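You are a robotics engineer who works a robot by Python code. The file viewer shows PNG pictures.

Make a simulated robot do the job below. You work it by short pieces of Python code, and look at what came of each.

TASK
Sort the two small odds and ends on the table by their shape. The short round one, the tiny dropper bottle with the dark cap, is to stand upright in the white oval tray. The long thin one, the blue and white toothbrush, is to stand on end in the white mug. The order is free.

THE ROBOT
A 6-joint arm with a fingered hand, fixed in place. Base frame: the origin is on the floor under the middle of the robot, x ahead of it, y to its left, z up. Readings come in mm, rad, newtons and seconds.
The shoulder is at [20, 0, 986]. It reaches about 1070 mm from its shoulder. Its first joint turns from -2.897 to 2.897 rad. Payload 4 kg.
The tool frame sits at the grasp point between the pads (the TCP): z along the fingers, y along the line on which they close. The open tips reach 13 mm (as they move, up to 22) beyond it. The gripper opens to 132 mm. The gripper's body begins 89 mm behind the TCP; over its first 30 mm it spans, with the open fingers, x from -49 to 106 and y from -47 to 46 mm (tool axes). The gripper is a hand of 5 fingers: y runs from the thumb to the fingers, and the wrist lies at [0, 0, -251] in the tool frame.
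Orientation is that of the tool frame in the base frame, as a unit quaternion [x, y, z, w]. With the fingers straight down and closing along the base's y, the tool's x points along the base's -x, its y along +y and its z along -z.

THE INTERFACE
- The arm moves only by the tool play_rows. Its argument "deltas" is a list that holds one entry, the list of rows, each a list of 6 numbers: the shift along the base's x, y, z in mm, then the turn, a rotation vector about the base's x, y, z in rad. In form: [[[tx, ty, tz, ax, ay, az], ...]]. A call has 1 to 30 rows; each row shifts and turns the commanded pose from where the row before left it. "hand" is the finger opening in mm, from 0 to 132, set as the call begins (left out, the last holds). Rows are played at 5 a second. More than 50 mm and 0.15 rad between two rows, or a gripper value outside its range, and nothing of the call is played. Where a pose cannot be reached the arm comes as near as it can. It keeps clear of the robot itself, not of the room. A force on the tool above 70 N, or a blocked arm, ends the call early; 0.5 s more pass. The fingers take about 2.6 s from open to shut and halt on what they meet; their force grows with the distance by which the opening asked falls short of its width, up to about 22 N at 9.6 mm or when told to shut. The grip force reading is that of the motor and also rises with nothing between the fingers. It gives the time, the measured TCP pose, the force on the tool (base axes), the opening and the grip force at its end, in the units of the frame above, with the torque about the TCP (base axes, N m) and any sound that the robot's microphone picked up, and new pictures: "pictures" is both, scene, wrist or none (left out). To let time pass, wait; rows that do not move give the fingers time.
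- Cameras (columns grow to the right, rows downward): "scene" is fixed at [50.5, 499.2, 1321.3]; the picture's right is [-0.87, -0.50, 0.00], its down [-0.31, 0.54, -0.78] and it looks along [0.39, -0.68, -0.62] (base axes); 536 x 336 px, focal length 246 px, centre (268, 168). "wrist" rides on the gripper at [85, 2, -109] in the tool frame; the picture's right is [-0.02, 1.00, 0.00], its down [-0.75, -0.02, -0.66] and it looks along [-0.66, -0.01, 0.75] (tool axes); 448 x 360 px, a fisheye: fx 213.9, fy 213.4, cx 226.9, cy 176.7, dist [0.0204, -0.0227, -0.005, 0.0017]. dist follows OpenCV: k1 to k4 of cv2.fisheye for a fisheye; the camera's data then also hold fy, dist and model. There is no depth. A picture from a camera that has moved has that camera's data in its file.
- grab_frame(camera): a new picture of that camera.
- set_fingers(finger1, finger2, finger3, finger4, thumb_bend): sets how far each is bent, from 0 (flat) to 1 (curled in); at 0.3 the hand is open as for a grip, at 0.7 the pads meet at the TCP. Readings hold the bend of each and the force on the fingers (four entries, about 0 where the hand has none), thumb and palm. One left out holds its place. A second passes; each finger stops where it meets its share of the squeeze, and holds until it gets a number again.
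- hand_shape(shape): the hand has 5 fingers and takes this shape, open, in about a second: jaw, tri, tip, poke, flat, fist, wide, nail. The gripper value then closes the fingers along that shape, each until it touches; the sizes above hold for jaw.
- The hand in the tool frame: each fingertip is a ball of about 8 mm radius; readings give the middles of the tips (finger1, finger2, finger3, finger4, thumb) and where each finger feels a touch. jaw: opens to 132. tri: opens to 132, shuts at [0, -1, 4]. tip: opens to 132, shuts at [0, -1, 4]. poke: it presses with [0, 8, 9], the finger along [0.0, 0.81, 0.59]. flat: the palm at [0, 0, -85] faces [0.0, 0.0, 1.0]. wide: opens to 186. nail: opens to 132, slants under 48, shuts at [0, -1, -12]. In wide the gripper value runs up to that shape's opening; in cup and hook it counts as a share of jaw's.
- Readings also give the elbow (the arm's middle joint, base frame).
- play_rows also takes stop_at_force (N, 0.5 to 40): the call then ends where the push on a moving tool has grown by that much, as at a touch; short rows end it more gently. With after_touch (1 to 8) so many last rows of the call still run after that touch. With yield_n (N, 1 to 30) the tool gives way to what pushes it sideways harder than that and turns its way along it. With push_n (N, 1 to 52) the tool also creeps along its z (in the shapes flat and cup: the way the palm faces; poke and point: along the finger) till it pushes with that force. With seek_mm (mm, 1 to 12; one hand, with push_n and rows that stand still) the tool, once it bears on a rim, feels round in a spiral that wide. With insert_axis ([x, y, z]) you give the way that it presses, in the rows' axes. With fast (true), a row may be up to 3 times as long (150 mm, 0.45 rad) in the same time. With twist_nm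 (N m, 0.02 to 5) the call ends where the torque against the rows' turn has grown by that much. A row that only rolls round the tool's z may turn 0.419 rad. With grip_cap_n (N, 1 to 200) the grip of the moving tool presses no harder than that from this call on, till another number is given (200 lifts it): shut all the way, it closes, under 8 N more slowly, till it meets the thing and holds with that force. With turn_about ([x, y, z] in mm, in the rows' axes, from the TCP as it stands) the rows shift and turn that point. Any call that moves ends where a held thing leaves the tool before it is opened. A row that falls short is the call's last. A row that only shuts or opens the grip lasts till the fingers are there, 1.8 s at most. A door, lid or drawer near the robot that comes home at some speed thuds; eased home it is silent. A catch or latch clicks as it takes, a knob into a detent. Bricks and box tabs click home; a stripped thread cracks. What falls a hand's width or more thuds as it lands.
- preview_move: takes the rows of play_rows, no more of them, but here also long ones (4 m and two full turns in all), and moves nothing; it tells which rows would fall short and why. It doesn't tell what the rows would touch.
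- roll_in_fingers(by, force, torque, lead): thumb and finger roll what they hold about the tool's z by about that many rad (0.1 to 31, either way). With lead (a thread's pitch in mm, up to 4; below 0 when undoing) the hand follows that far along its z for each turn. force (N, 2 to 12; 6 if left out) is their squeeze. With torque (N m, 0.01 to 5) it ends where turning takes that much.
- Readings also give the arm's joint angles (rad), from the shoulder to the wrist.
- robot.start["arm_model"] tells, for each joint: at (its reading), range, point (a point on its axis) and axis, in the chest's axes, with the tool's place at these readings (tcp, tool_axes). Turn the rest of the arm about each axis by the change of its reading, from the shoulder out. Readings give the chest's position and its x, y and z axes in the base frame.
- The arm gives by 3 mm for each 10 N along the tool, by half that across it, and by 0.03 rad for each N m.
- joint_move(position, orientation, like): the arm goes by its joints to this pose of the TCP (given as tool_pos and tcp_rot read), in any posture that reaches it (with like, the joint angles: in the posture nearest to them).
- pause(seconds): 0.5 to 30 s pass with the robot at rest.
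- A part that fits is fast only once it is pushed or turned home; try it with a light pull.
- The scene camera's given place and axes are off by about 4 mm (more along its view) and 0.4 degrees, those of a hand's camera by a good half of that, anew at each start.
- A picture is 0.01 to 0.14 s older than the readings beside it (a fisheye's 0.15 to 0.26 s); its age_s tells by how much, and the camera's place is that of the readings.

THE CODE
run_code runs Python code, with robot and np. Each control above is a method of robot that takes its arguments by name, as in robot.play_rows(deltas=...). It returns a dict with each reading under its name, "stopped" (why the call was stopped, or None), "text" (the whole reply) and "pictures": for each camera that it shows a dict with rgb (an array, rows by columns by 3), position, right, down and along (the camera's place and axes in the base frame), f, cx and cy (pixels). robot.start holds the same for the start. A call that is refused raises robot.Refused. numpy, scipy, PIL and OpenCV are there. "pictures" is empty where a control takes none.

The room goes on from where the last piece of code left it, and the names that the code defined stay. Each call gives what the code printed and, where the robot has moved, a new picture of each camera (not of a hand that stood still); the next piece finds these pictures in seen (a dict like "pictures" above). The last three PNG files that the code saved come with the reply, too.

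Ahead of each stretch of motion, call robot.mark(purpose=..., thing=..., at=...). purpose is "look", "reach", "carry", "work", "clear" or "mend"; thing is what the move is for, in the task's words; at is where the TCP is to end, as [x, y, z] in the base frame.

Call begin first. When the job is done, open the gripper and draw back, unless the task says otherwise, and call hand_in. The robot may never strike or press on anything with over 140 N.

Request:
begin()

```text
The code runs in /workdir/runs/start0.
clock: 0.0
tool_pos: [417.2, 378.2, 1099.6]
tcp_rot: [0.0, 1.0, 0.0, 0.001]
contact_force: [0.0, -0.7, -0.2]
wrist_torque: [0.0, 0.02, -0.02]
width: 131.8
gripper_force: 0.1
shape: jaw
bend: [0.3, 0.3, 0.3, 0.3, 0.3]
finger forces: [0.0, 0.0, 0.0, 0.0, 0.1, 0.0]
fingertips: [[34.5, 74.3, 5.0], [12.1, 74.0, 4.8], [-11.5, 73.6, 4.8], [-34.9, 74.2, 5.0], [0.1, -76.7, 3.1]]
joint angles: [-0.759, 0.347, 0.0, 1.471, 0.0, 1.325, -0.812]
elbow: [163.4, 132.4, 1399.8]
chest position: [0.2, -0.6, 985.2]
chest axes: [[1.0, 0.0, 0.0], [0.0, 1.0, 0.0], [0.0, 0.0, 1.0]]
at 0 s; pictures: scene, wrist
```

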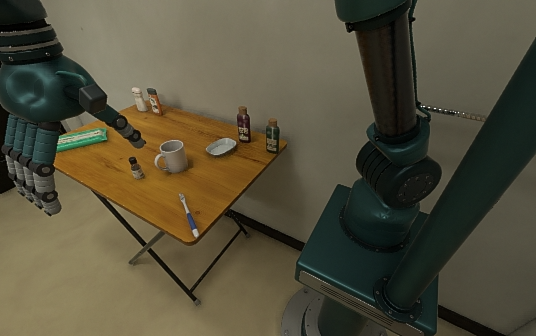

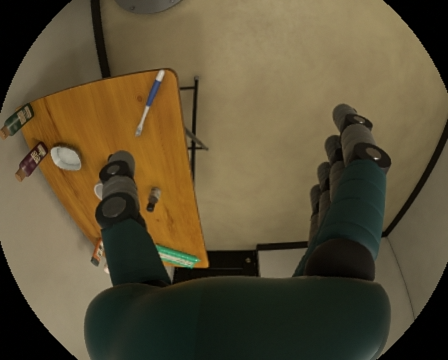

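```python
import numpy as np, cv2
from PIL import Image
print(robot.start.keys())
for k,v in robot.start['pictures'].items():
    print(k,{a:b for a,b in v.items() if a!='rgb'})
print(robot.start['arm_model'])
S0=robot.start['pictures']['scene']; W0=robot.start['pictures']['wrist']
def crop(p,x0,y0,x1,y1,s,name):
    im=Image.fromarray(np.asarray(p['rgb']).astype(np.uint8)).crop((x0,y0,x1,y1)).resize(((x1-x0)*s,(y1-y0)*s),Image.BICUBIC); im.save(name)
crop(S0,40,70,300,260,5,'s0.png')
crop(W0,0,50,230,290,5,'w0.png')
```

```text
dict_keys(['stopped', 'text', 'clock', 'tool_pos', 'tcp_rot', 'contact_force', 'wrist_torque', 'width', 'gripper_force', 'shape', 'bend', 'finger forces', 'fingertips', 'joint angles', 'elbow', 'chest position', 'chest axes', 'pictures', 'arm_model'])
scene {'position': array([  50.5,  499.2, 1321.3]), 'right': array([-0.8689, -0.4951,  0.    ]), 'down': array([-0.3071,  0.539 , -0.7844]), 'along': array([ 0.3883, -0.6815, -0.6203]), 'f': 245.7, 'cx': 268.0, 'cy': 168.0, 'age_s': 0.095}
wrist {'position': array([ 333.2,  379. , 1209.2]), 'right': array([ 0.0209,  0.9998, -0.0014]), 'down': array([ 0.7529, -0.0148,  0.6579]), 'along': array([ 0.6578, -0.0148, -0.753 ]), 'f': 213.9, 'cx': 226.9, 'cy': 176.7, 'fy': 213.4, 'dist': array([ 0.0204, -0.0227, -0.005 ,  0.0017]), 'model': 'fisheye', 'age_s': 0.221}
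{'at': [-0.75992, 0.3468, 0.0, 1.47079, -0.00017, 1.32401, -0.81071], 'range': [[-2.86234, 2.86234], [-1.46608, 2.05949], [0.0, 0.0], [0.03491, 2.56563], [-1.46608, 1.46608], [-2.00713, 2.00713], [-3.00197, 3.00197]], 'point': [[20.0, 0.0, -176.1], [20.0, 0.0, 0.0], [53.6, 31.9, 128.3], [159.6, 132.6, 413.9], [358.7, 321.9, 386.3], [417.8, 378.1, 365.7], [417.8, 378.1, 295.7]], 'axis': [[0.0, 0.0, -1.0], [-0.6889, 0.7249, 0.0], [0.0, 0.0, 0.0], [-0.6889, 0.7249, 0.0], [-0.1772, -0.1683, -0.9697], [-0.6889, 0.7248, 0.0], [-0.0001, 0.0, -1.0]], 'slides': [False, False, False, False, False, False, False], 'tcp': [417.8, 378.1, 114.4], 'tool_axes': [[-1.0, 0.0, 0.0001], [0.0, 1.0, 0.0], [-0.0001, 0.0, -1.0]]}
at 0 s; pictures: s0.png, w0.png
```

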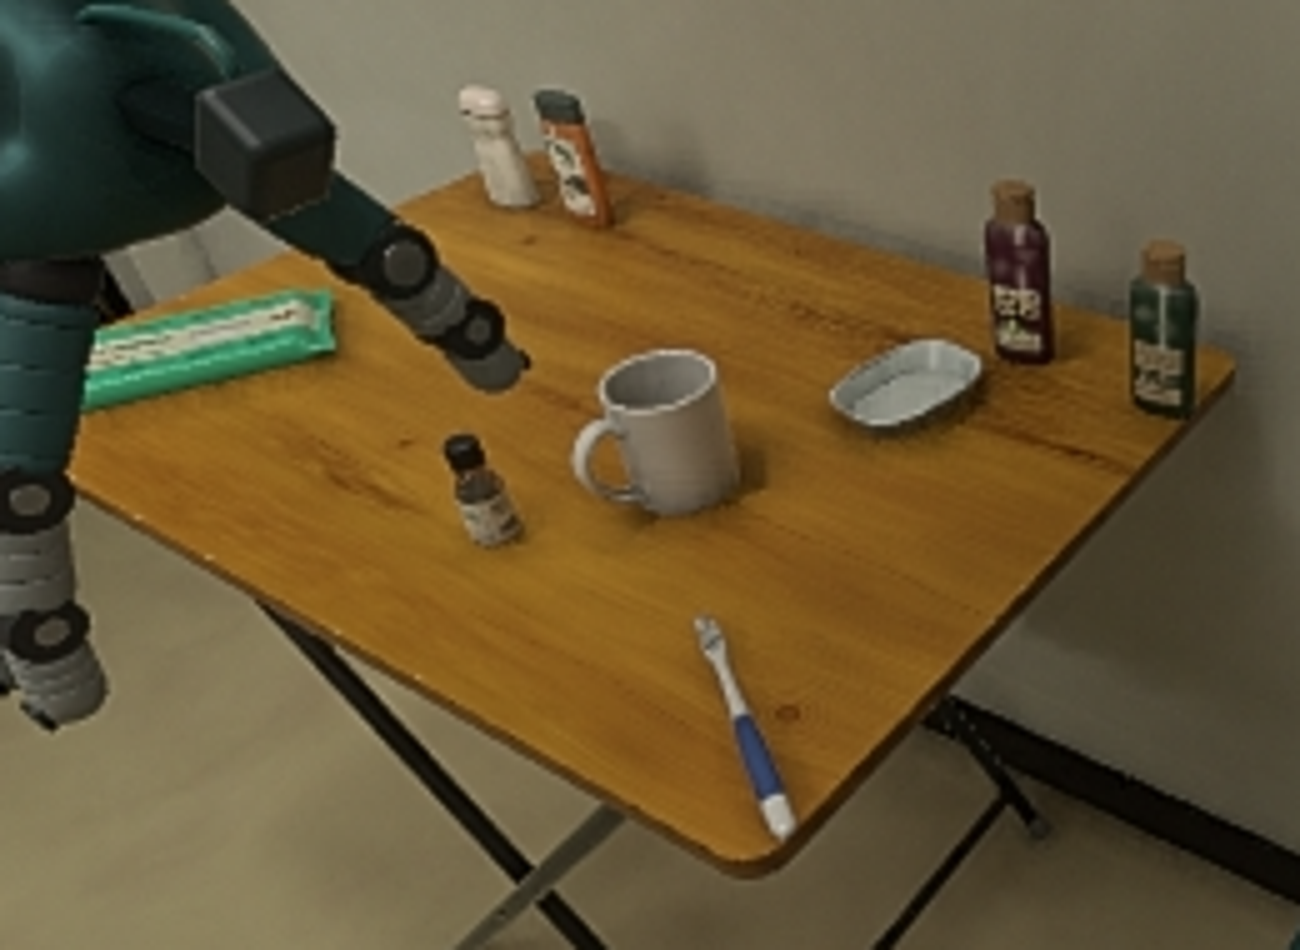

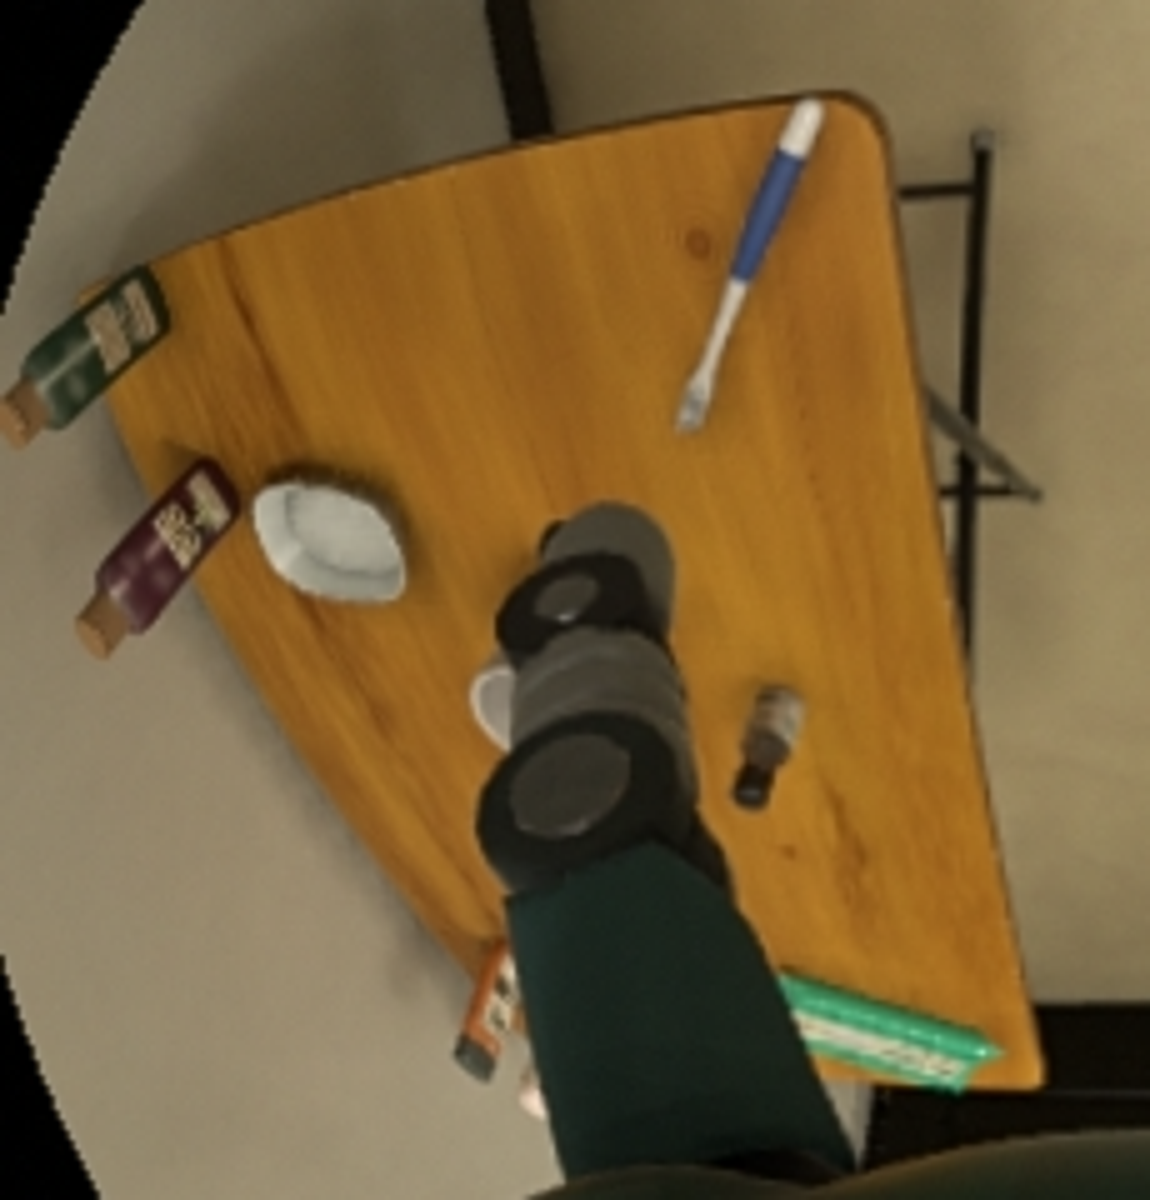

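```python
from scipy.spatial.transform import Rotation as Rot
def ray(p,u,v):
    if p.get('model')=='fisheye':
        x=(u-p['cx'])/p['f']; y=(v-p['cy'])/p['fy']
        td=np.hypot(x,y); t=td; k=p['dist']
        for _ in range(30):
            t=td/(1+k[0]*t**2+k[1]*t**4+k[2]*t**6+k[3]*t**8)
        d=np.array([np.sin(t)*x/max(td,1e-9),np.sin(t)*y/max(td,1e-9),np.cos(t)])
    else:
        d=np.array([(u-p['cx'])/p['f'],(v-p['cy'])/p['f'],1.])
    d=d[0]*np.array(p['right'])+d[1]*np.array(p['down'])+d[2]*np.array(p['along'])
    return np.array(p['position'],float),d/np.linalg.norm(d)
def proj(p,X):
    X=np.atleast_2d(X)-np.array(p['position']); x=X@np.array(p['right']); y=X@np.array(p['down']); z=X@np.array(p['along'])
    if p.get('model')=='fisheye':
        r=np.hypot(x,y); t=np.arctan2(r,z); k=p['dist']; td=t*(1+k[0]*t**2+k[1]*t**4+k[2]*t**6+k[3]*t**8)
        return np.stack([p['cx']+p['f']*td*x/r,p['cy']+p['fy']*td*y/r],-1)
    return np.stack([p['cx']+p['f']*x/z,p['cy']+p['f']*y/z],-1)
def tri(rs):
    A=np.zeros((3,3));b=np.zeros(3)
    for o,d in rs:
        M=np.eye(3)-np.outer(d,d);A+=M;b+=M@o
    X=np.linalg.solve(A,b)
    return X,[round(float(np.linalg.norm(np.cross(X-o,d))),1) for o,d in rs]
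def onz(r,z):
    o,d=r; return o+d*(z-o[2])/d[2]
np.set_printoptions(precision=2,suppress=True)
sc=lambda x,y:ray(S0,40+x/5,70+y/5)
wc=lambda x,y:ray(W0,x/5,50+y/5)
pts={'brush end':((785,838),(812,98)),'blue low':((770,795),(791,155)),'blue up':((742,716),(741,279)),'head tip':((703,618),(686,433)),
'knot':((788,713),(698,243)),'cap top':((461,443),(750,795)),'knot2':((405,442),(790,852)),'purple cap':((1013,188),(92,640)),'green cap':((1163,249),(10,425)),
'tray c':((906,381),(330,541)),'orange cap':((556,97),(474,1065))}
for k,(a,b) in pts.items():
    print(k,*tri([sc(*a),wc(*b)]))
def avg(cam,n=8):
    ps=[robot.grab_frame(camera=cam) for _ in range(n)]
    ps=[p['pictures'][cam] if 'pictures' in p else p for p in ps]
    q=dict(ps[-1]); q['rgb']=np.mean([p['rgb'].astype(float) for p in ps],0); return q
S0a=avg('scene');W0a=avg('wrist')
crop(S0a,115,125,250,245,9,'s0.png')
crop(W0a,120,60,190,220,8,'w0.png')
```

```text
brush end [425.09 237.65 750.  ] [0.0, 0.0]
blue low [448.23 224.84 756.67] [1.7, 1.7]
blue up [507.01 187.81 752.44] [2.4, 2.4]
head tip [588.74 138.54 753.35] [2.5, 2.5]
knot [488.45 168.23 746.97] [1.6, 1.6]
cap top [782.25 145.79 830.86] [2.5, 2.5]
knot2 [934.01 112.49 756.08] [3.2, 3.2]
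purple cap [ 604.52 -264.02  891.98] [1.5, 1.5]
green cap [ 453.88 -243.79  884.2 ] [1.8, 1.8]
tray c [ 637.37 -140.05  762.65] [3.2, 3.2]
orange cap [1270.58 -339.96  818.16] [2.0, 2.0]
at 0 s; pictures: s0.png, w0.png
```

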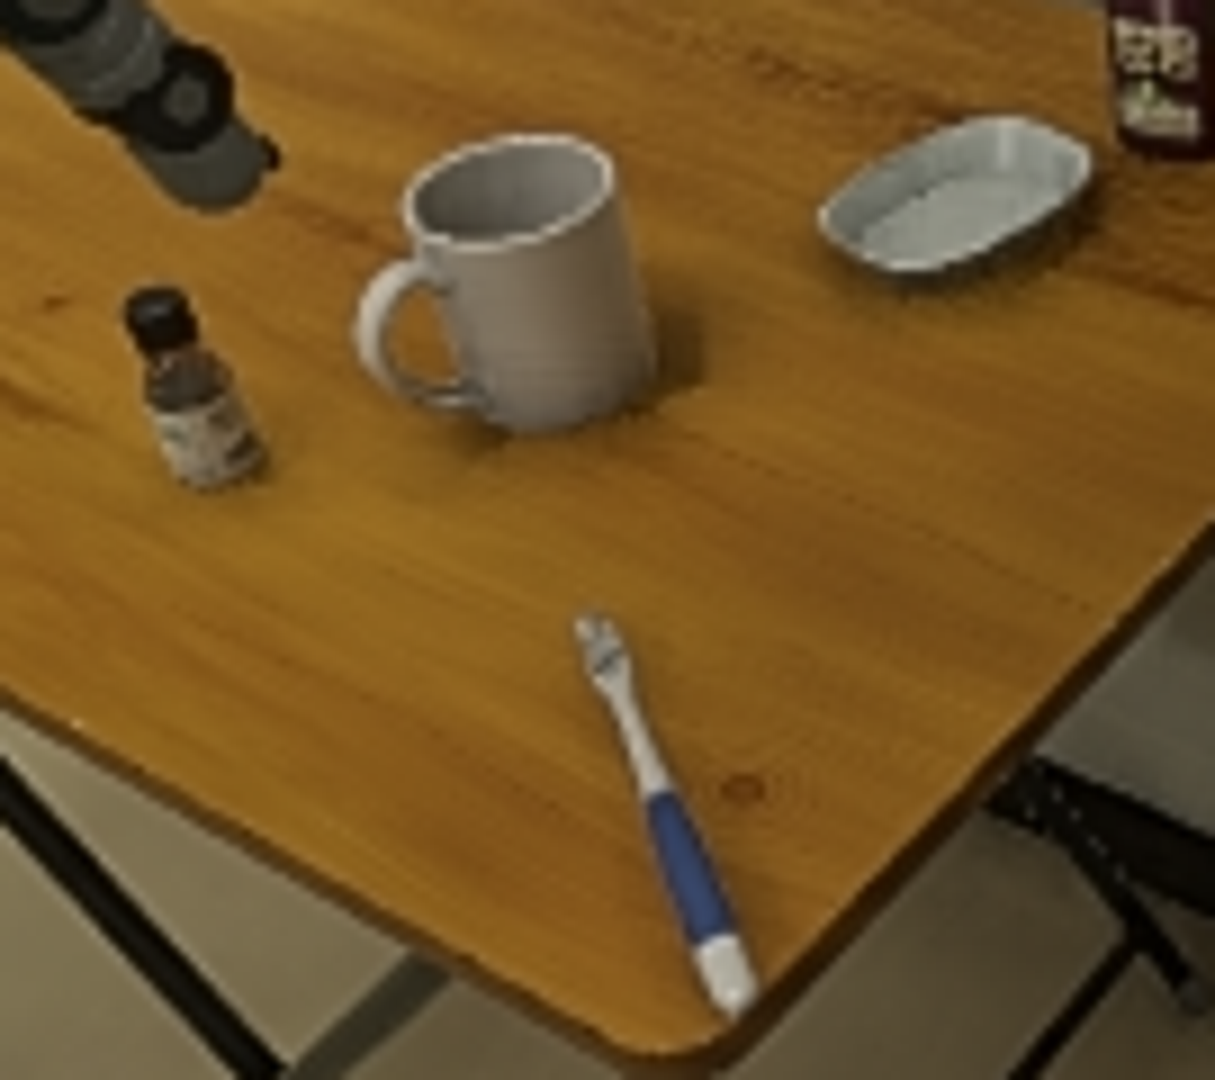

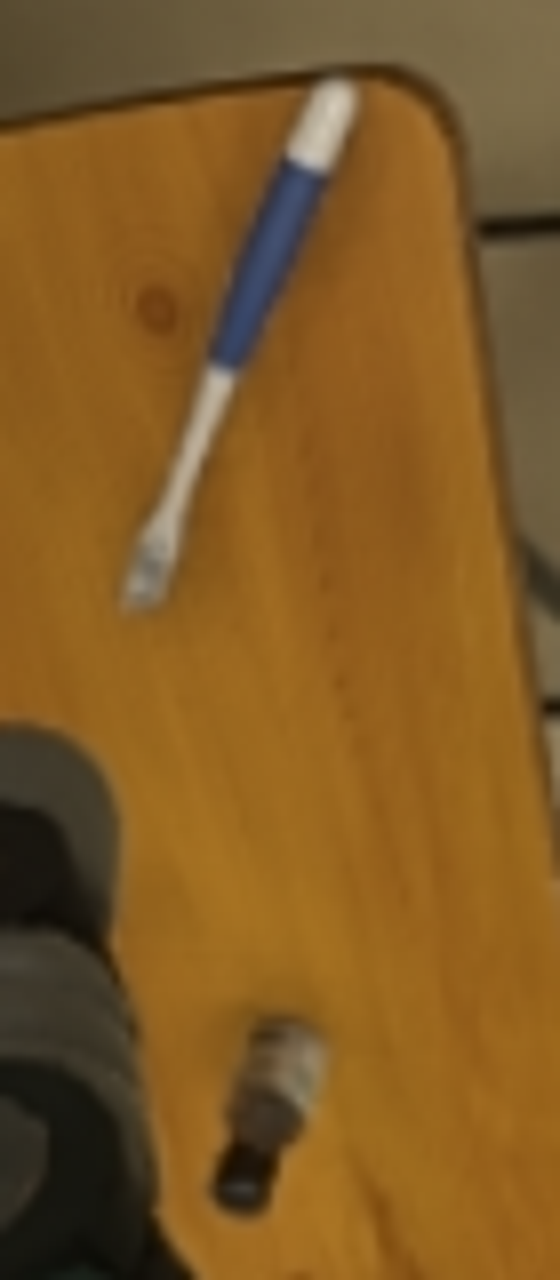

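```python
sc2=lambda x,y:ray(S0,115+x/9,125+y/9)
ZT=748
from scipy.optimize import least_squares
def circfit(P):
    P=np.array(P)[:,:2]; c=P.mean(0)
    r=least_squares(lambda q:np.linalg.norm(P-q[:2],axis=1)-q[2],[c[0],c[1],40]); return r.x,np.abs(r.fun).max()
rim=[(408,208),(430,170),(480,143),(540,135),(590,146),(611,175),(595,208),(545,233),(480,246),(430,240)]
for z in [830,840,845,850,855,860]:
    print(z,circfit([onz(sc2(*p),z) for p in rim]))
bot=[(492,418),(530,432),(580,425),(625,403),(653,368)]
print('bot',circfit([onz(sc2(*p),ZT) for p in bot]),[onz(sc2(*p),ZT) for p in bot])
print('wrist rim',[ (z,onz(wc(472,700),z),onz(wc(500,665),z),onz(wc(505,752),z)) for z in (845,)])
trayp=[(820,218),(850,180),(900,147),(960,122),(1010,117),(1060,130),(1090,157),(1075,190),(1020,228),(960,260),(910,272),(860,260)]
for z in (765,770):
    P=np.array([onz(sc2(*p),z) for p in trayp]); print(z,cv2.fitEllipse(P[:,:2].astype(np.float32)))
    P=np.array([onz(wc(*p),z) for p in [(253,510),(270,487),(310,482),(360,497),(395,535),(406,575),(392,600),(345,600),(300,585),(265,552)]]); print(z,cv2.fitEllipse(P[:,:2].astype(np.float32)))
print('bottle base',[onz(sc2(*p),ZT) for p in [(180,478),(210,490),(245,480),(266,455)]])
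for z in (820,825,830): print(z,onz(sc2(157,303),z))
print('handle',onz(sc2(358,320),810))
for n,p in dict(end=(738,1015),b1=(718,940),b2=(662,795),tip=(590,617)).items(): print(n,onz(sc2(*p),755))
wc2=lambda x,y:ray(W0,120+x/8,60+y/8)
for n,p in dict(end=(340,78),b1=(305,165),b2=(225,368),tip=(138,608)).items(): print(n,onz(wc2(*p),755))
print('corner',onz(sc2(660,1055),ZT),onz(sc2(1215,520),ZT),onz(sc2(0,685),ZT))
```

```text
830 (array([726.49,  20.65,  40.26]), np.float64(1.3797302522794936))
840 (array([712.73,  30.39,  39.44]), np.float64(1.3516470071091078))
845 (array([705.85,  35.26,  39.03]), np.float64(1.3376053694094736))
850 (array([698.97,  40.13,  38.62]), np.float64(1.3235637451526543))
855 (array([692.09,  45.  ,  38.21]), np.float64(1.3095221169285907))
860 (array([685.21,  49.87,  37.8 ]), np.float64(1.2954804921493164))
bot (array([709.67,  32.38,  35.73]), np.float64(1.0037360382616853)) [array([715.02,  67.11, 748.  ]), array([694.63,  65.9 , 748.  ]), array([680.26,  52.53, 748.  ]), array([674.71,  32.82, 748.  ]), array([681.6 ,   9.55, 748.  ])]
wrist rim [(845, array([693.15,   3.97, 845.  ]), array([666.88,  36.74, 845.  ]), array([735.17,   6.91, 845.  ]))]
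765 ((637.93017578125, -143.41542053222656), (97.33059692382812, 138.8572998046875), 174.1717529296875)
765 ((635.969482421875, -136.67408752441406), (97.51078033447266, 133.6951446533203), 169.51365661621094)
770 ((632.650390625, -137.63963317871094), (96.4557876586914, 137.60926818847656), 174.1717071533203)
770 ((632.5614013671875, -130.8695526123047), (96.41316223144531, 132.19024658203125), 169.51365661621094)
bottle base [array([793.73, 155.42, 748.  ]), array([777.17, 154.34, 748.  ]), array([770.26, 143.45, 748.  ]), array([775.92, 128.95, 748.  ])]
820 [797.01 135.16 820.  ]
825 [789.57 138.79 825.  ]
830 [782.12 142.42 830.  ]
handle [734.49  96.63 810.  ]
end [421.4  240.35 755.  ]
b1 [446.16 222.34 755.  ]
b2 [503.96 186.85 755.  ]
tip [587.52 136.75 755.  ]
end [424.46 239.4  755.  ]
b1 [448.19 225.93 755.  ]
b2 [507.   191.02 755.  ]
tip [586.3 142.7 755. ]
corner [436.55 259.69 748.  ] [422.82 -27.15 748.  ] [751.71 261.86 748.  ]
at 0 s; pictures: none, as the robot has not moved
```

```python
R_down=Rot.from_matrix(np.array([[-1,0,0],[0,1,0],[0,0,-1]],float))
def Rz(d): return Rot.from_euler('z',d,degrees=True)
last=robot.start
def pose(r=None):
    r=r or last
    return np.array(r['tool_pos'],float),Rot.from_quat(r['tcp_rot'])
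def show(r):
    global last
    last=r
    print({k:r.get(k) for k in ['stopped','clock','tool_pos','tcp_rot','contact_force','wrist_torque','width','gripper_force','finger forces','fingertips','joint angles']})
    return r
def rows_from(Ps,Rs):
    return [list(map(float,np.r_[Ps[i+1]-Ps[i],(Rs[i+1]*Rs[i].inv()).as_rotvec()])) for i in range(len(Ps)-1)]
def ease(n):
    t=np.linspace(0,1,n+1); return 0.3*t+0.7*(0.5-0.5*np.cos(np.pi*t))
def path(ctrl,R1,n,start=None,rspan=(0,1)):
    p0,R0=start or pose()
    C=np.array([p0]+[np.array(c,float) for c in ctrl])
    from scipy.special import comb
    t=np.linspace(0,1,400); m=len(C)-1
    B=sum(comb(m,i)*(t**i*(1-t)**(m-i))[:,None]*C[i] for i in range(m+1))
    L=np.r_[0,np.cumsum(np.linalg.norm(np.diff(B,axis=0),axis=1))]
    s=ease(n)
    Ps=[np.array([np.interp(u*L[-1],L,B[:,j]) for j in range(3)]) for u in s]
    rv=(R1*R0.inv()).as_rotvec()
    Rs=[Rot.from_rotvec(rv*np.clip((u-rspan[0])/(rspan[1]-rspan[0]),0,1))*R0 for u in s]
    rows=rows_from(Ps,Rs); a=np.array(rows)
    assert np.linalg.norm(a[:,:3],axis=1).max()<50 and np.linalg.norm(a[:,3:],axis=1).max()<0.15,(np.linalg.norm(a[:,:3],axis=1).max(),np.linalg.norm(a[:,3:],axis=1).max())
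    return rows,Ps,Rs
Rb=Rz(20)*R_down
rows,Ps,Rs=path([(740,170,1040),(784,142,890)],Rb,16)
print(robot.preview_move(deltas=[rows])['text'])
robot.mark(purpose='reach',thing='tiny dropper bottle with the dark cap',at=[784,142,792])
r=show(robot.hand_shape(shape='tri'))
print(r['text'])
```

```text
every row is in reach
fingertips at the last pose, as now bent (base frame): [[726.0, 199.0, 885.0], [748.0, 207.0, 885.0], [771.0, 215.0, 885.0], [792.0, 223.0, 885.0], [811.0, 70.0, 887.0]]
{'stopped': None, 'clock': 0.9, 'tool_pos': [417.2, 378.2, 1099.6], 'tcp_rot': [0.0, 1.0, 0.0, 0.001], 'contact_force': [-0.9, 0.1, -0.1], 'wrist_torque': [0.0, 0.02, -0.02], 'width': 131.9, 'gripper_force': 0.0, 'finger forces': [0.0, 0.0, 0.1, 0.0, 0.0, 0.1], 'fingertips': [[35.0, 100.6, -10.6], [12.1, 74.0, 4.8], [-11.5, 73.6, 4.8], [-34.9, 100.7, -10.5], [0.1, -76.7, 3.1]], 'joint angles': [-0.759, 0.347, 0.0, 1.471, 0.0, 1.325, -0.81]}
clock: 0.9
tool_pos: [417.2, 378.2, 1099.6]
tcp_rot: [0.0, 1.0, 0.0, 0.001]
contact_force: [-0.9, 0.1, -0.1]
wrist_torque: [0.0, 0.02, -0.02]
width: 131.9
gripper_force: 0.0
shape: tri
bend: [0.04, 0.3, 0.3, 0.04, 0.27]
finger forces: [0.0, 0.0, 0.1, 0.0, 0.0, 0.1]
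fingertips: [[35.0, 100.6, -10.6], [12.1, 74.0, 4.8], [-11.5, 73.6, 4.8], [-34.9, 100.7, -10.5], [0.1, -76.7, 3.1]]
joint angles: [-0.759, 0.347, 0.0, 1.471, 0.0, 1.325, -0.81]
elbow: [163.4, 132.4, 1399.8]
chest position: [0.2, -0.6, 985.2]
chest axes: [[1.0, 0.0, 0.0], [0.0, 1.0, 0.0], [0.0, 0.0, 1.0]]
at 1 s; pictures: scene, wrist
```

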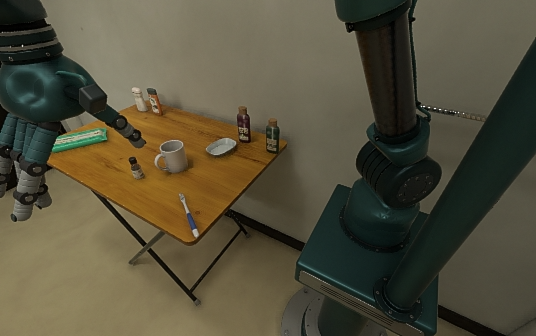

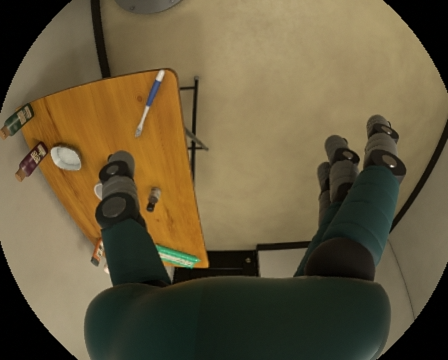

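```python
r=show(robot.play_rows(deltas=[rows],hand=66))
W1=avg('wrist');S1=avg('scene')
crop(W1,60,20,380,300,4,'w1.png')
crop(S1,90,90,260,250,7,'s1.png')
print({a:b for a,b in W1.items() if a!='rgb'})
```

```text
{'stopped': None, 'clock': 4.5, 'tool_pos': [784.1, 142.0, 889.8], 'tcp_rot': [-0.173, 0.985, 0.001, -0.003], 'contact_force': [-0.2, -0.1, -0.3], 'wrist_torque': [0.02, 0.04, 0.0], 'width': 65.5, 'gripper_force': 0.1, 'finger forces': [0.0, 0.0, 0.1, 0.1, 0.0, 0.0], 'fingertips': [[34.4, 101.5, -13.0], [12.1, 40.4, 5.1], [-12.3, 39.8, 5.7], [-34.5, 102.4, -11.6], [0.5, -43.1, 2.8]], 'joint angles': [-0.182, 1.075, 0.0, 0.677, -0.014, 1.395, -1.724]}
{'position': array([703. , 114. , 999.6]), 'right': array([-0.32,  0.95,  0.  ]), 'down': array([0.72, 0.24, 0.65]), 'along': array([ 0.62,  0.21, -0.76]), 'f': 213.9, 'cx': 226.9, 'cy': 176.7, 'fy': 213.4, 'dist': array([ 0.02, -0.02, -0.01,  0.  ]), 'model': 'fisheye', 'age_s': 0.223}
at 4 s; pictures: scene, wrist, w1.png, s1.png
```

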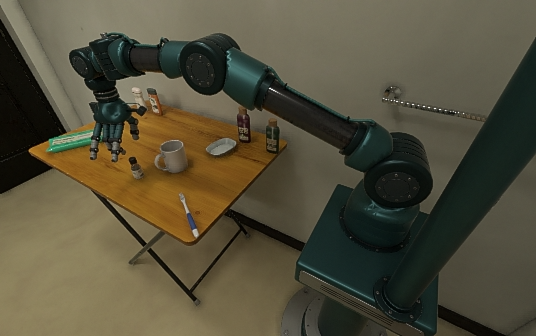

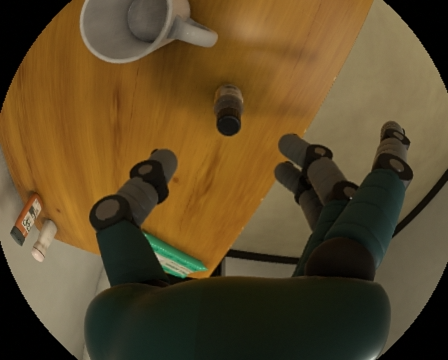

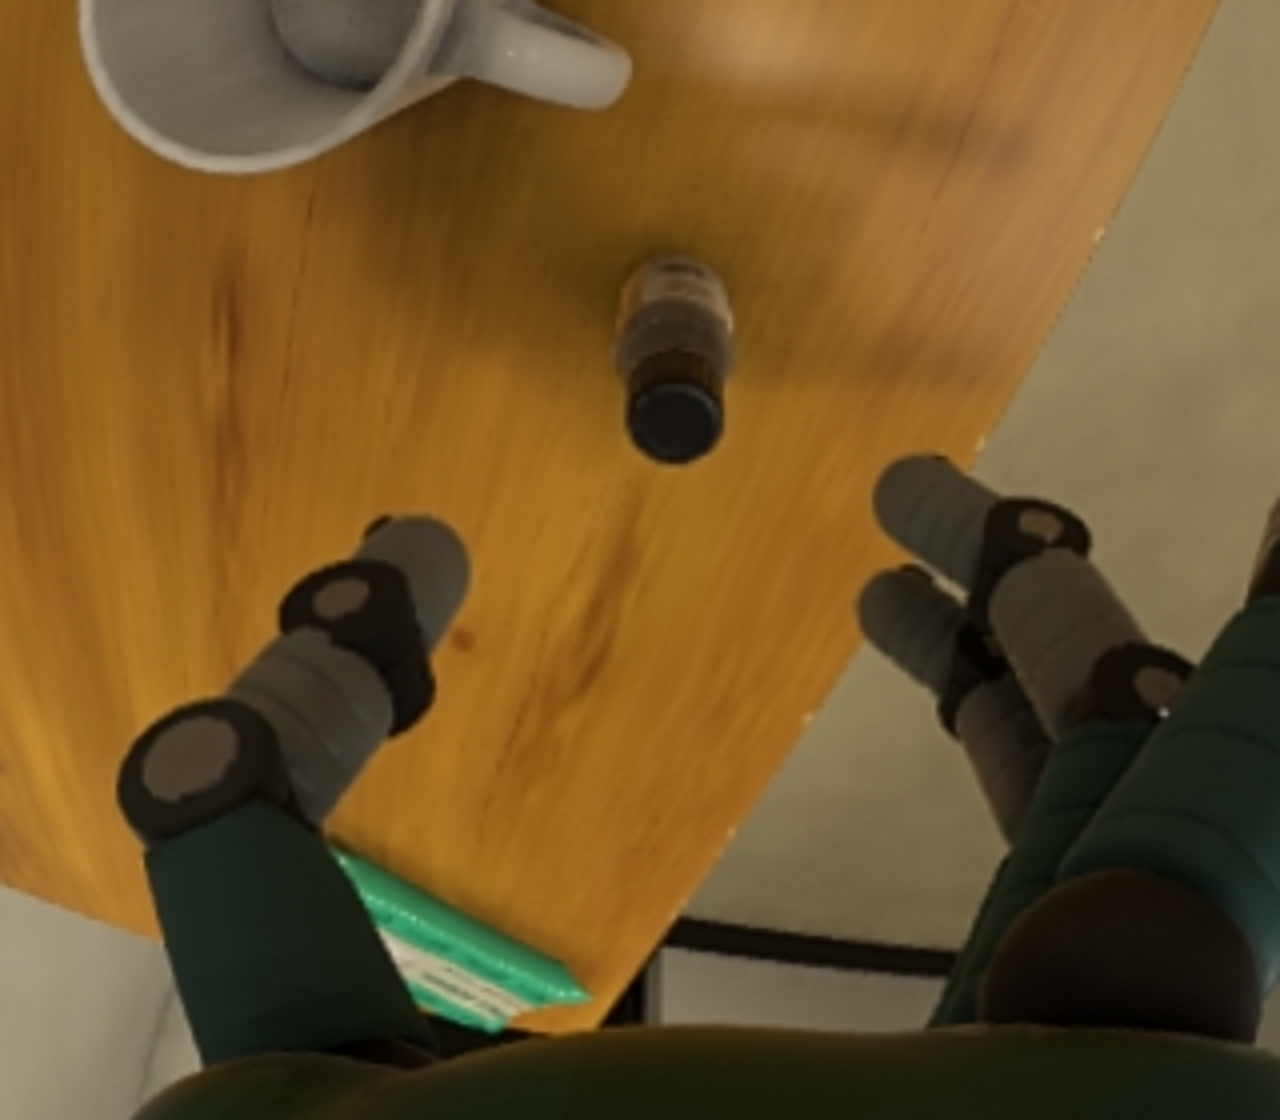

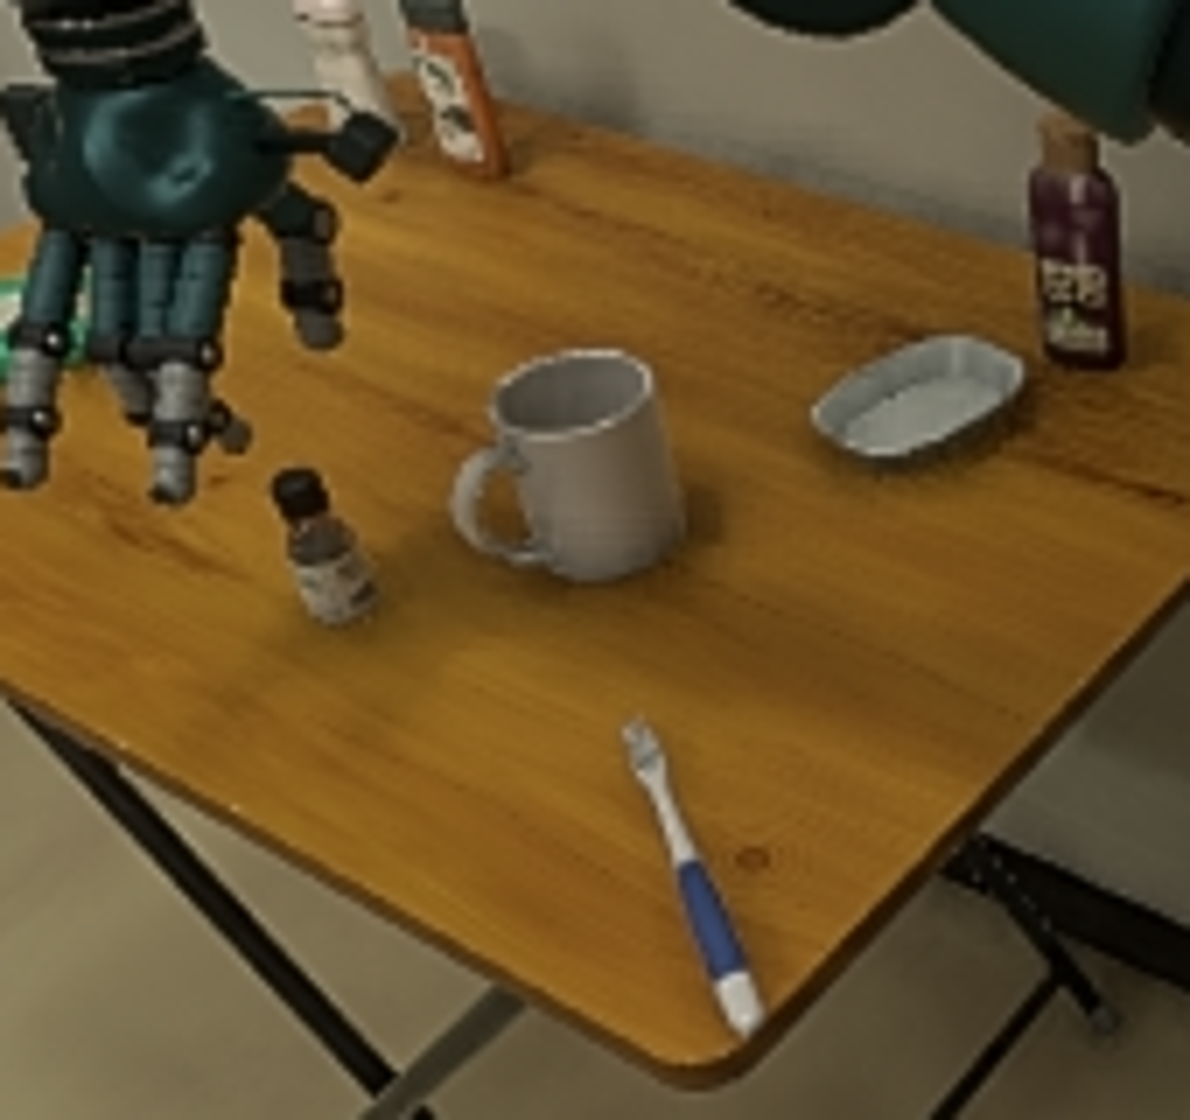

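```python
w1=lambda x,y:ray(W1,60+x/4,20+y/4)
print('cap',tri([w1(675,423),sc2(157,303),wc2(241,1190)]),tri([w1(675,423),sc2(157,303)]),tri([w1(675,423),wc2(241,1190)]))
print('knot2',tri([w1(463,640),sc2(55,303),wc(790,852)]))
p,R=pose()
for t in last['fingertips']:
    X=p+R.apply(t); print(t,(proj(W1,X)[0]-[60,20])*4,(proj(S1,X)[0]-[90,90])*7)
for z in (826,830,834): print('capdia',z,np.linalg.norm(onz(w1(627,420),z)-onz(w1(724,420),z)),onz(w1(675,423),z))
for z in (790,800): print('body',z,np.linalg.norm(onz(w1(615,350),z)-onz(w1(733,350),z)),onz(w1(674,350),z))
for z in (745,750,755): print('base near edge',onz(w1(674,256),z))
crop(W1,70,0,250,140,7,'w1.png')
```

```text
cap (array([785.65, 144.07, 827.72]), [0.5, 3.1, 2.8]) (array([783.89, 142.94, 829.98]), [1.4, 1.4]) (array([787.97, 145.27, 824.92]), [0.5, 0.5])
knot2 (array([940.27, 109.59, 750.82]), [0.5, 3.0, 3.4])
[34.4, 101.5, -13.0] [1316.12  462.46] [162.36 486.68]
[12.1, 40.4, 5.1] [915.48 503.84] [223.53 434.84]
[-12.3, 39.8, 5.7] [890.16 615.3 ] [175.59 430.2 ]
[-34.5, 102.4, -11.6] [1176.87  751.12] [ 12.97 474.74]
[0.5, -43.1, 2.8] [415.19 575.53] [308.92 332.11]
capdia 826 21.879722906627045 [786.97 144.71 826.  ]
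capdia 830 21.375581825829194 [785.03 144.   830.  ]
capdia 834 20.871440745031343 [783.1 143.3 834. ]
body 790 30.698461697765964 [783.98 143.73 790.  ]
body 800 29.233840433559564 [780.11 142.31 800.  ]
base near edge [771.79 139.88 745.  ]
base near edge [770.44 139.37 750.  ]
base near edge [769.08 138.87 755.  ]
at 4 s; pictures: w1.png
```

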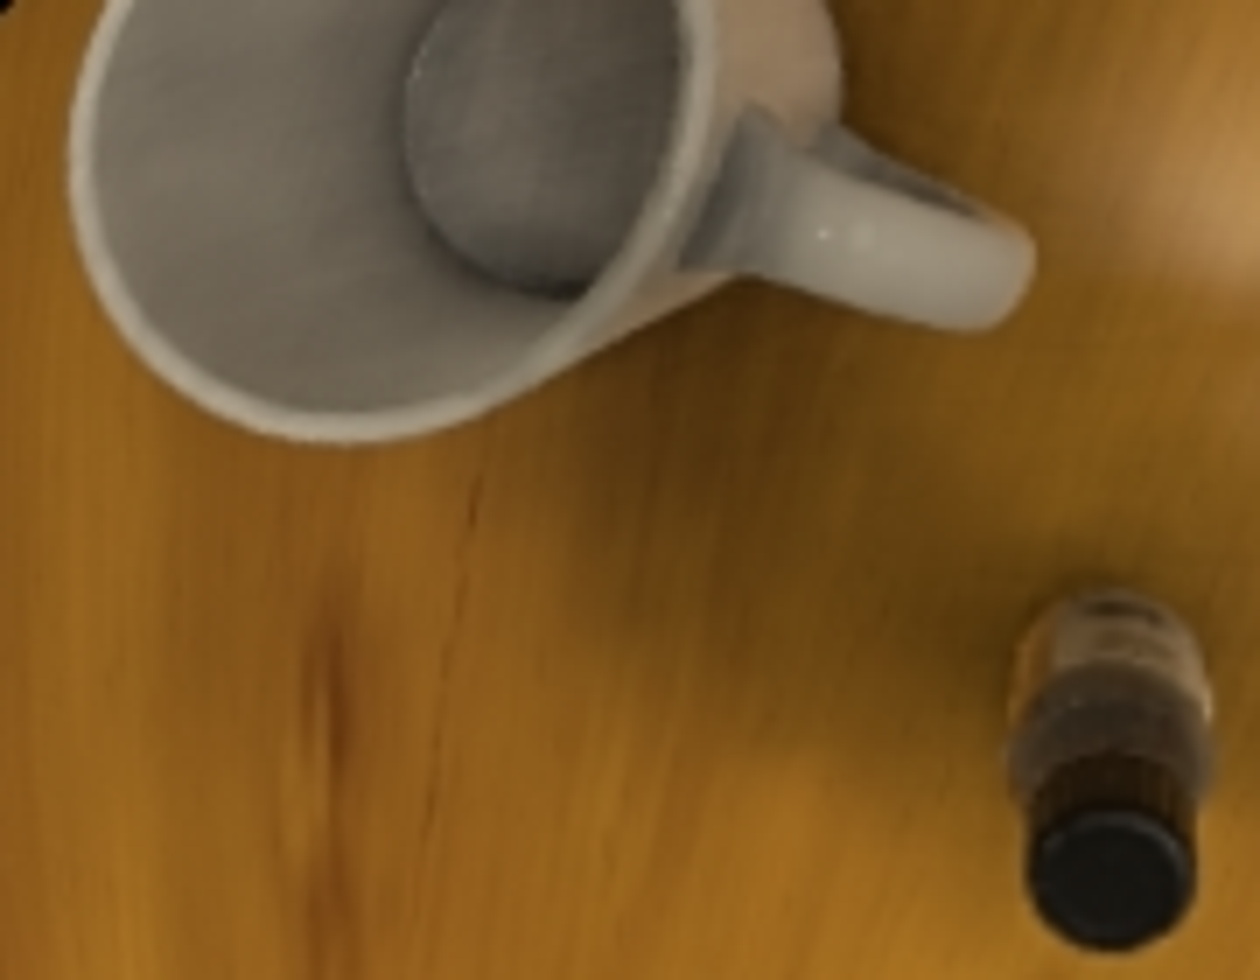

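```python
def fixS(p):
    q=dict(p); q['cx']=p['cx']+1.35; q['cy']=p['cy']-0.35; return q
S0c=fixS(S0a)
sc2=lambda x,y:ray(S0c,115+x/9,125+y/9)
w1b=lambda x,y:ray(W1,70+x/7,y/7)
rimw=[(100,15),(80,160),(105,280),(180,380),(330,428),(480,400),(590,325),(660,220),(700,100),(695,10)]
for z in (835,840,845,850):
    print(z,circfit([onz(w1b(*p),z) for p in rimw]),circfit([onz(sc2(*p),z) for p in rim]))
botw=[(440,15),(410,80),(410,170),(450,245),(510,285),(570,297)]
for z in (752,756,760): print(z,circfit([onz(w1b(*p),z) for p in botw]))
from PIL import ImageDraw
def overlay(p,box,s,curves,name):
    x0,y0,x1,y1=box
    im=Image.fromarray(np.clip(np.asarray(p['rgb'])*1.25,0,255).astype(np.uint8)).crop(box).resize(((x1-x0)*s,(y1-y0)*s),Image.BICUBIC)
    d=ImageDraw.Draw(im)
    for c in curves:
        uv=(proj(p,np.array(c))-[x0,y0])*s
        if len(uv)==1: d.ellipse([uv[0,0]-3,uv[0,1]-3,uv[0,0]+3,uv[0,1]+3],outline='red')
        else: d.line([tuple(q) for q in uv],fill='cyan',width=1)
    im.save(name)
def circ(x,y,z,r): 
    t=np.linspace(0,2*np.pi,50); return np.c_[x+r*np.cos(t),y+r*np.sin(t),z+0*t]
overlay(S0c,(120,148,156,188),24,[circ(785.3,144.4,z,15.3) for z in (750,785,800)]+[circ(785.3,144.4,z,10.7) for z in (813,829)],'o.png')
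print('tri cap',tri([w1(675,423),sc2(157,303),wc2(241,1190)]))
print('knot',tri([sc2(742,789),wc2(157,310)]))
```

```text
835 (array([712.01,  33.99,  39.19]), np.float64(1.2678463807099263)) (array([722.07,  29.56,  39.72]), np.float64(1.3774901073808508))
840 (array([711.73,  36.42,  38.  ]), np.float64(1.229333429317542)) (array([715.17,  34.39,  39.32]), np.float64(1.3633271378065572))
845 (array([711.46,  38.85,  36.81]), np.float64(1.1908204723643507)) (array([708.26,  39.21,  38.91]), np.float64(1.3491641739217286))
850 (array([711.19,  41.28,  35.62]), np.float64(1.1523075254990616)) (array([701.36,  44.04,  38.5 ]), np.float64(1.3350012109002165))
752 (array([711.93,  35.59,  33.25]), np.float64(0.1898788407259886))
756 (array([711.79,  36.86,  32.71]), np.float64(0.18681133324364652))
760 (array([711.65,  38.13,  32.18]), np.float64(0.1837438252784409))
tri cap (array([786.98, 145.14, 827.  ]), [0.7, 1.2, 1.4])
knot (array([487.49, 172.47, 751.87]), [0.4, 0.4])
at 4 s; pictures: o.png
```

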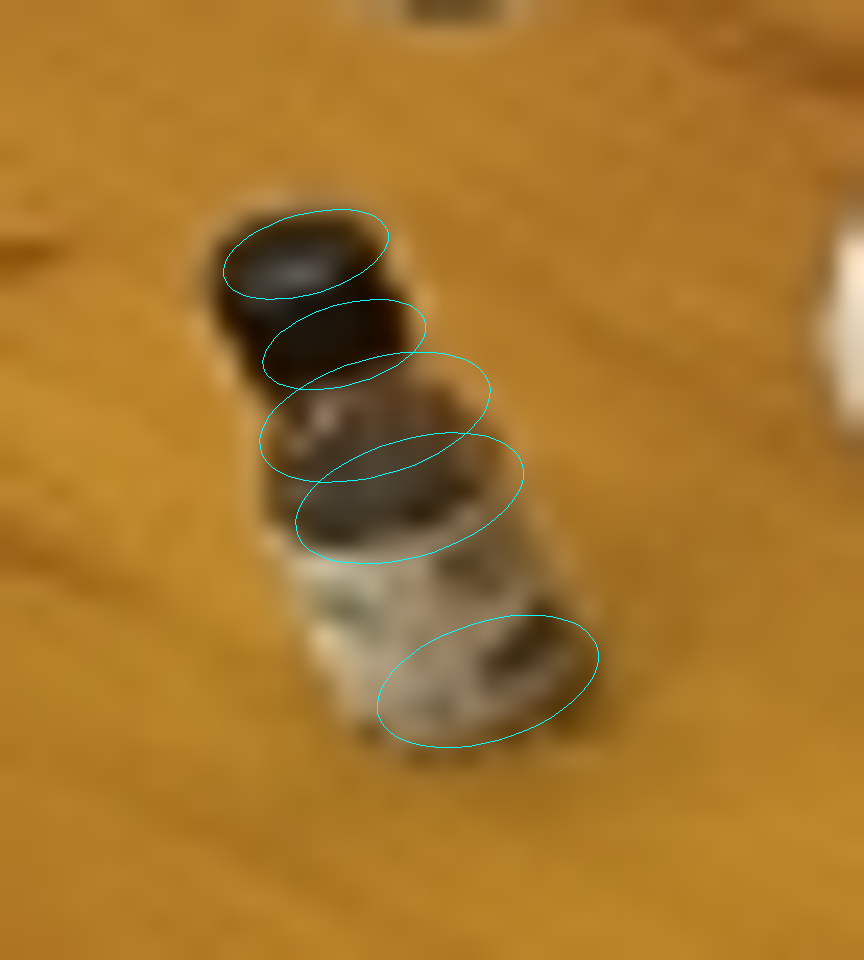

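```python
rows,_,_=path([(786,145,850),(786,145,790)],Rb,8)
r=show(robot.play_rows(deltas=[rows],hand=52,pictures='wrist'))
Wg=r['pictures']['wrist']
p,R=pose()
overlay(Wg,(140,80,320,240),6,[circ(786,145,z,15.3) for z in (750,785)]+[circ(786,145,828,10.7)],'o.png')
```

```text
{'stopped': None, 'clock': 6.5, 'tool_pos': [786.7, 144.7, 791.1], 'tcp_rot': [-0.174, 0.985, -0.001, 0.003], 'contact_force': [-0.6, 0.7, 0.0], 'wrist_torque': [0.01, 0.03, 0.01], 'width': 51.2, 'gripper_force': 0.1, 'finger forces': [0.1, 0.0, 0.1, 0.1, 0.1, 0.0], 'fingertips': [[34.8, 100.1, -10.9], [13.1, 34.1, 5.5], [-11.6, 34.6, 6.0], [-35.6, 100.9, -10.8], [-0.4, -35.9, 3.1]], 'joint angles': [-0.188, 1.15, 0.0, 0.792, 0.009, 1.194, -1.74]}
at 7 s; pictures: scene, wrist, o.png
```

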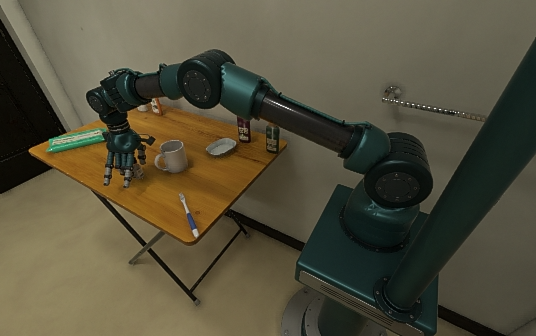

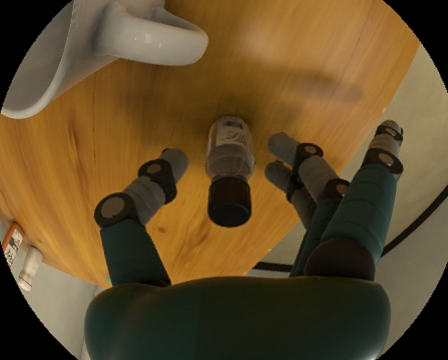

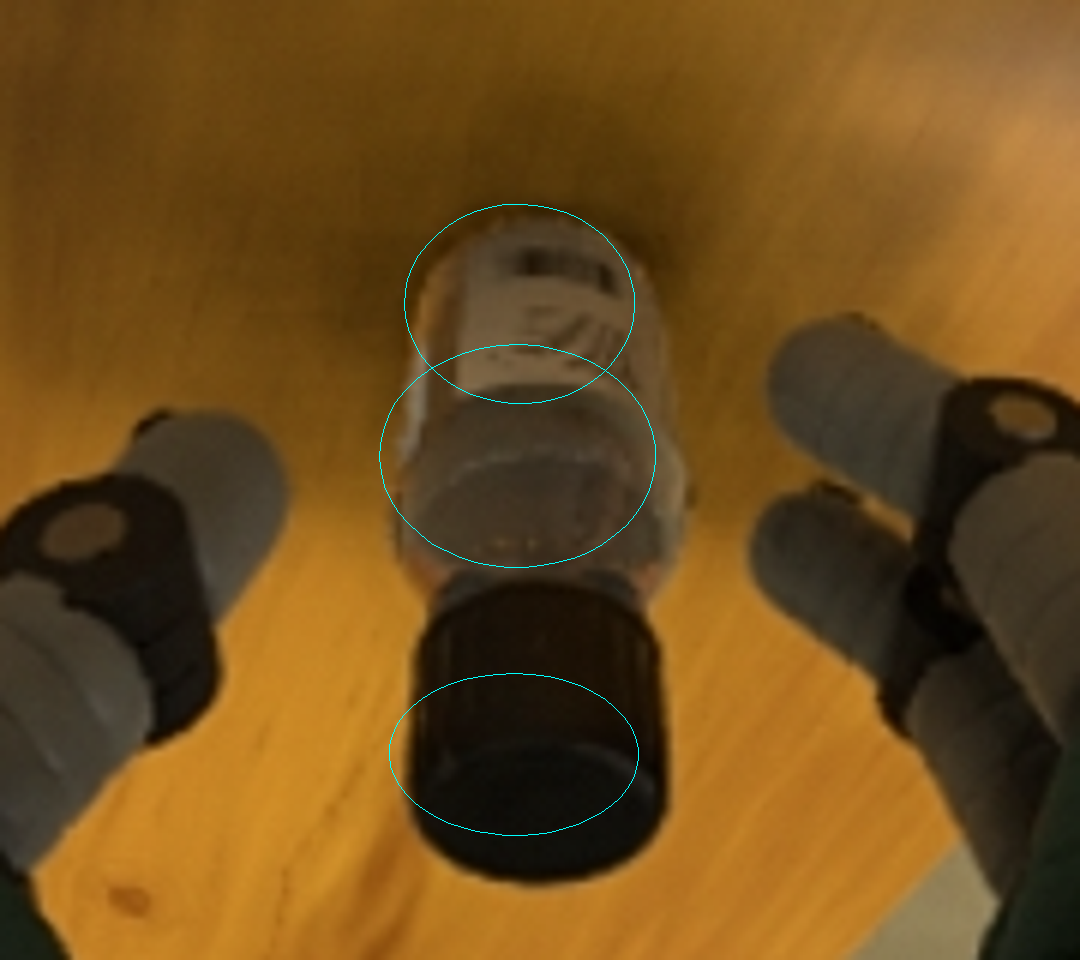

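```python
W2=avg('wrist')
print({a:b for a,b in W2.items() if a in('position','along','age_s')}, Wg['position'],Wg['along'])
p,R=pose()
overlay(W2,(140,80,320,240),6,[circ(786,145,z,15.3) for z in (750,785)]+[circ(786,145,828,10.7)]+[[p+R.apply(t)] for t in last['fingertips']],'o.png')
```

```text
{'position': array([706.2, 118.9, 899.7]), 'along': array([ 0.63,  0.21, -0.75]), 'age_s': 0.201} [706.2 118.9 899.7] [ 0.63  0.21 -0.75]
at 7 s; pictures: o.png
```

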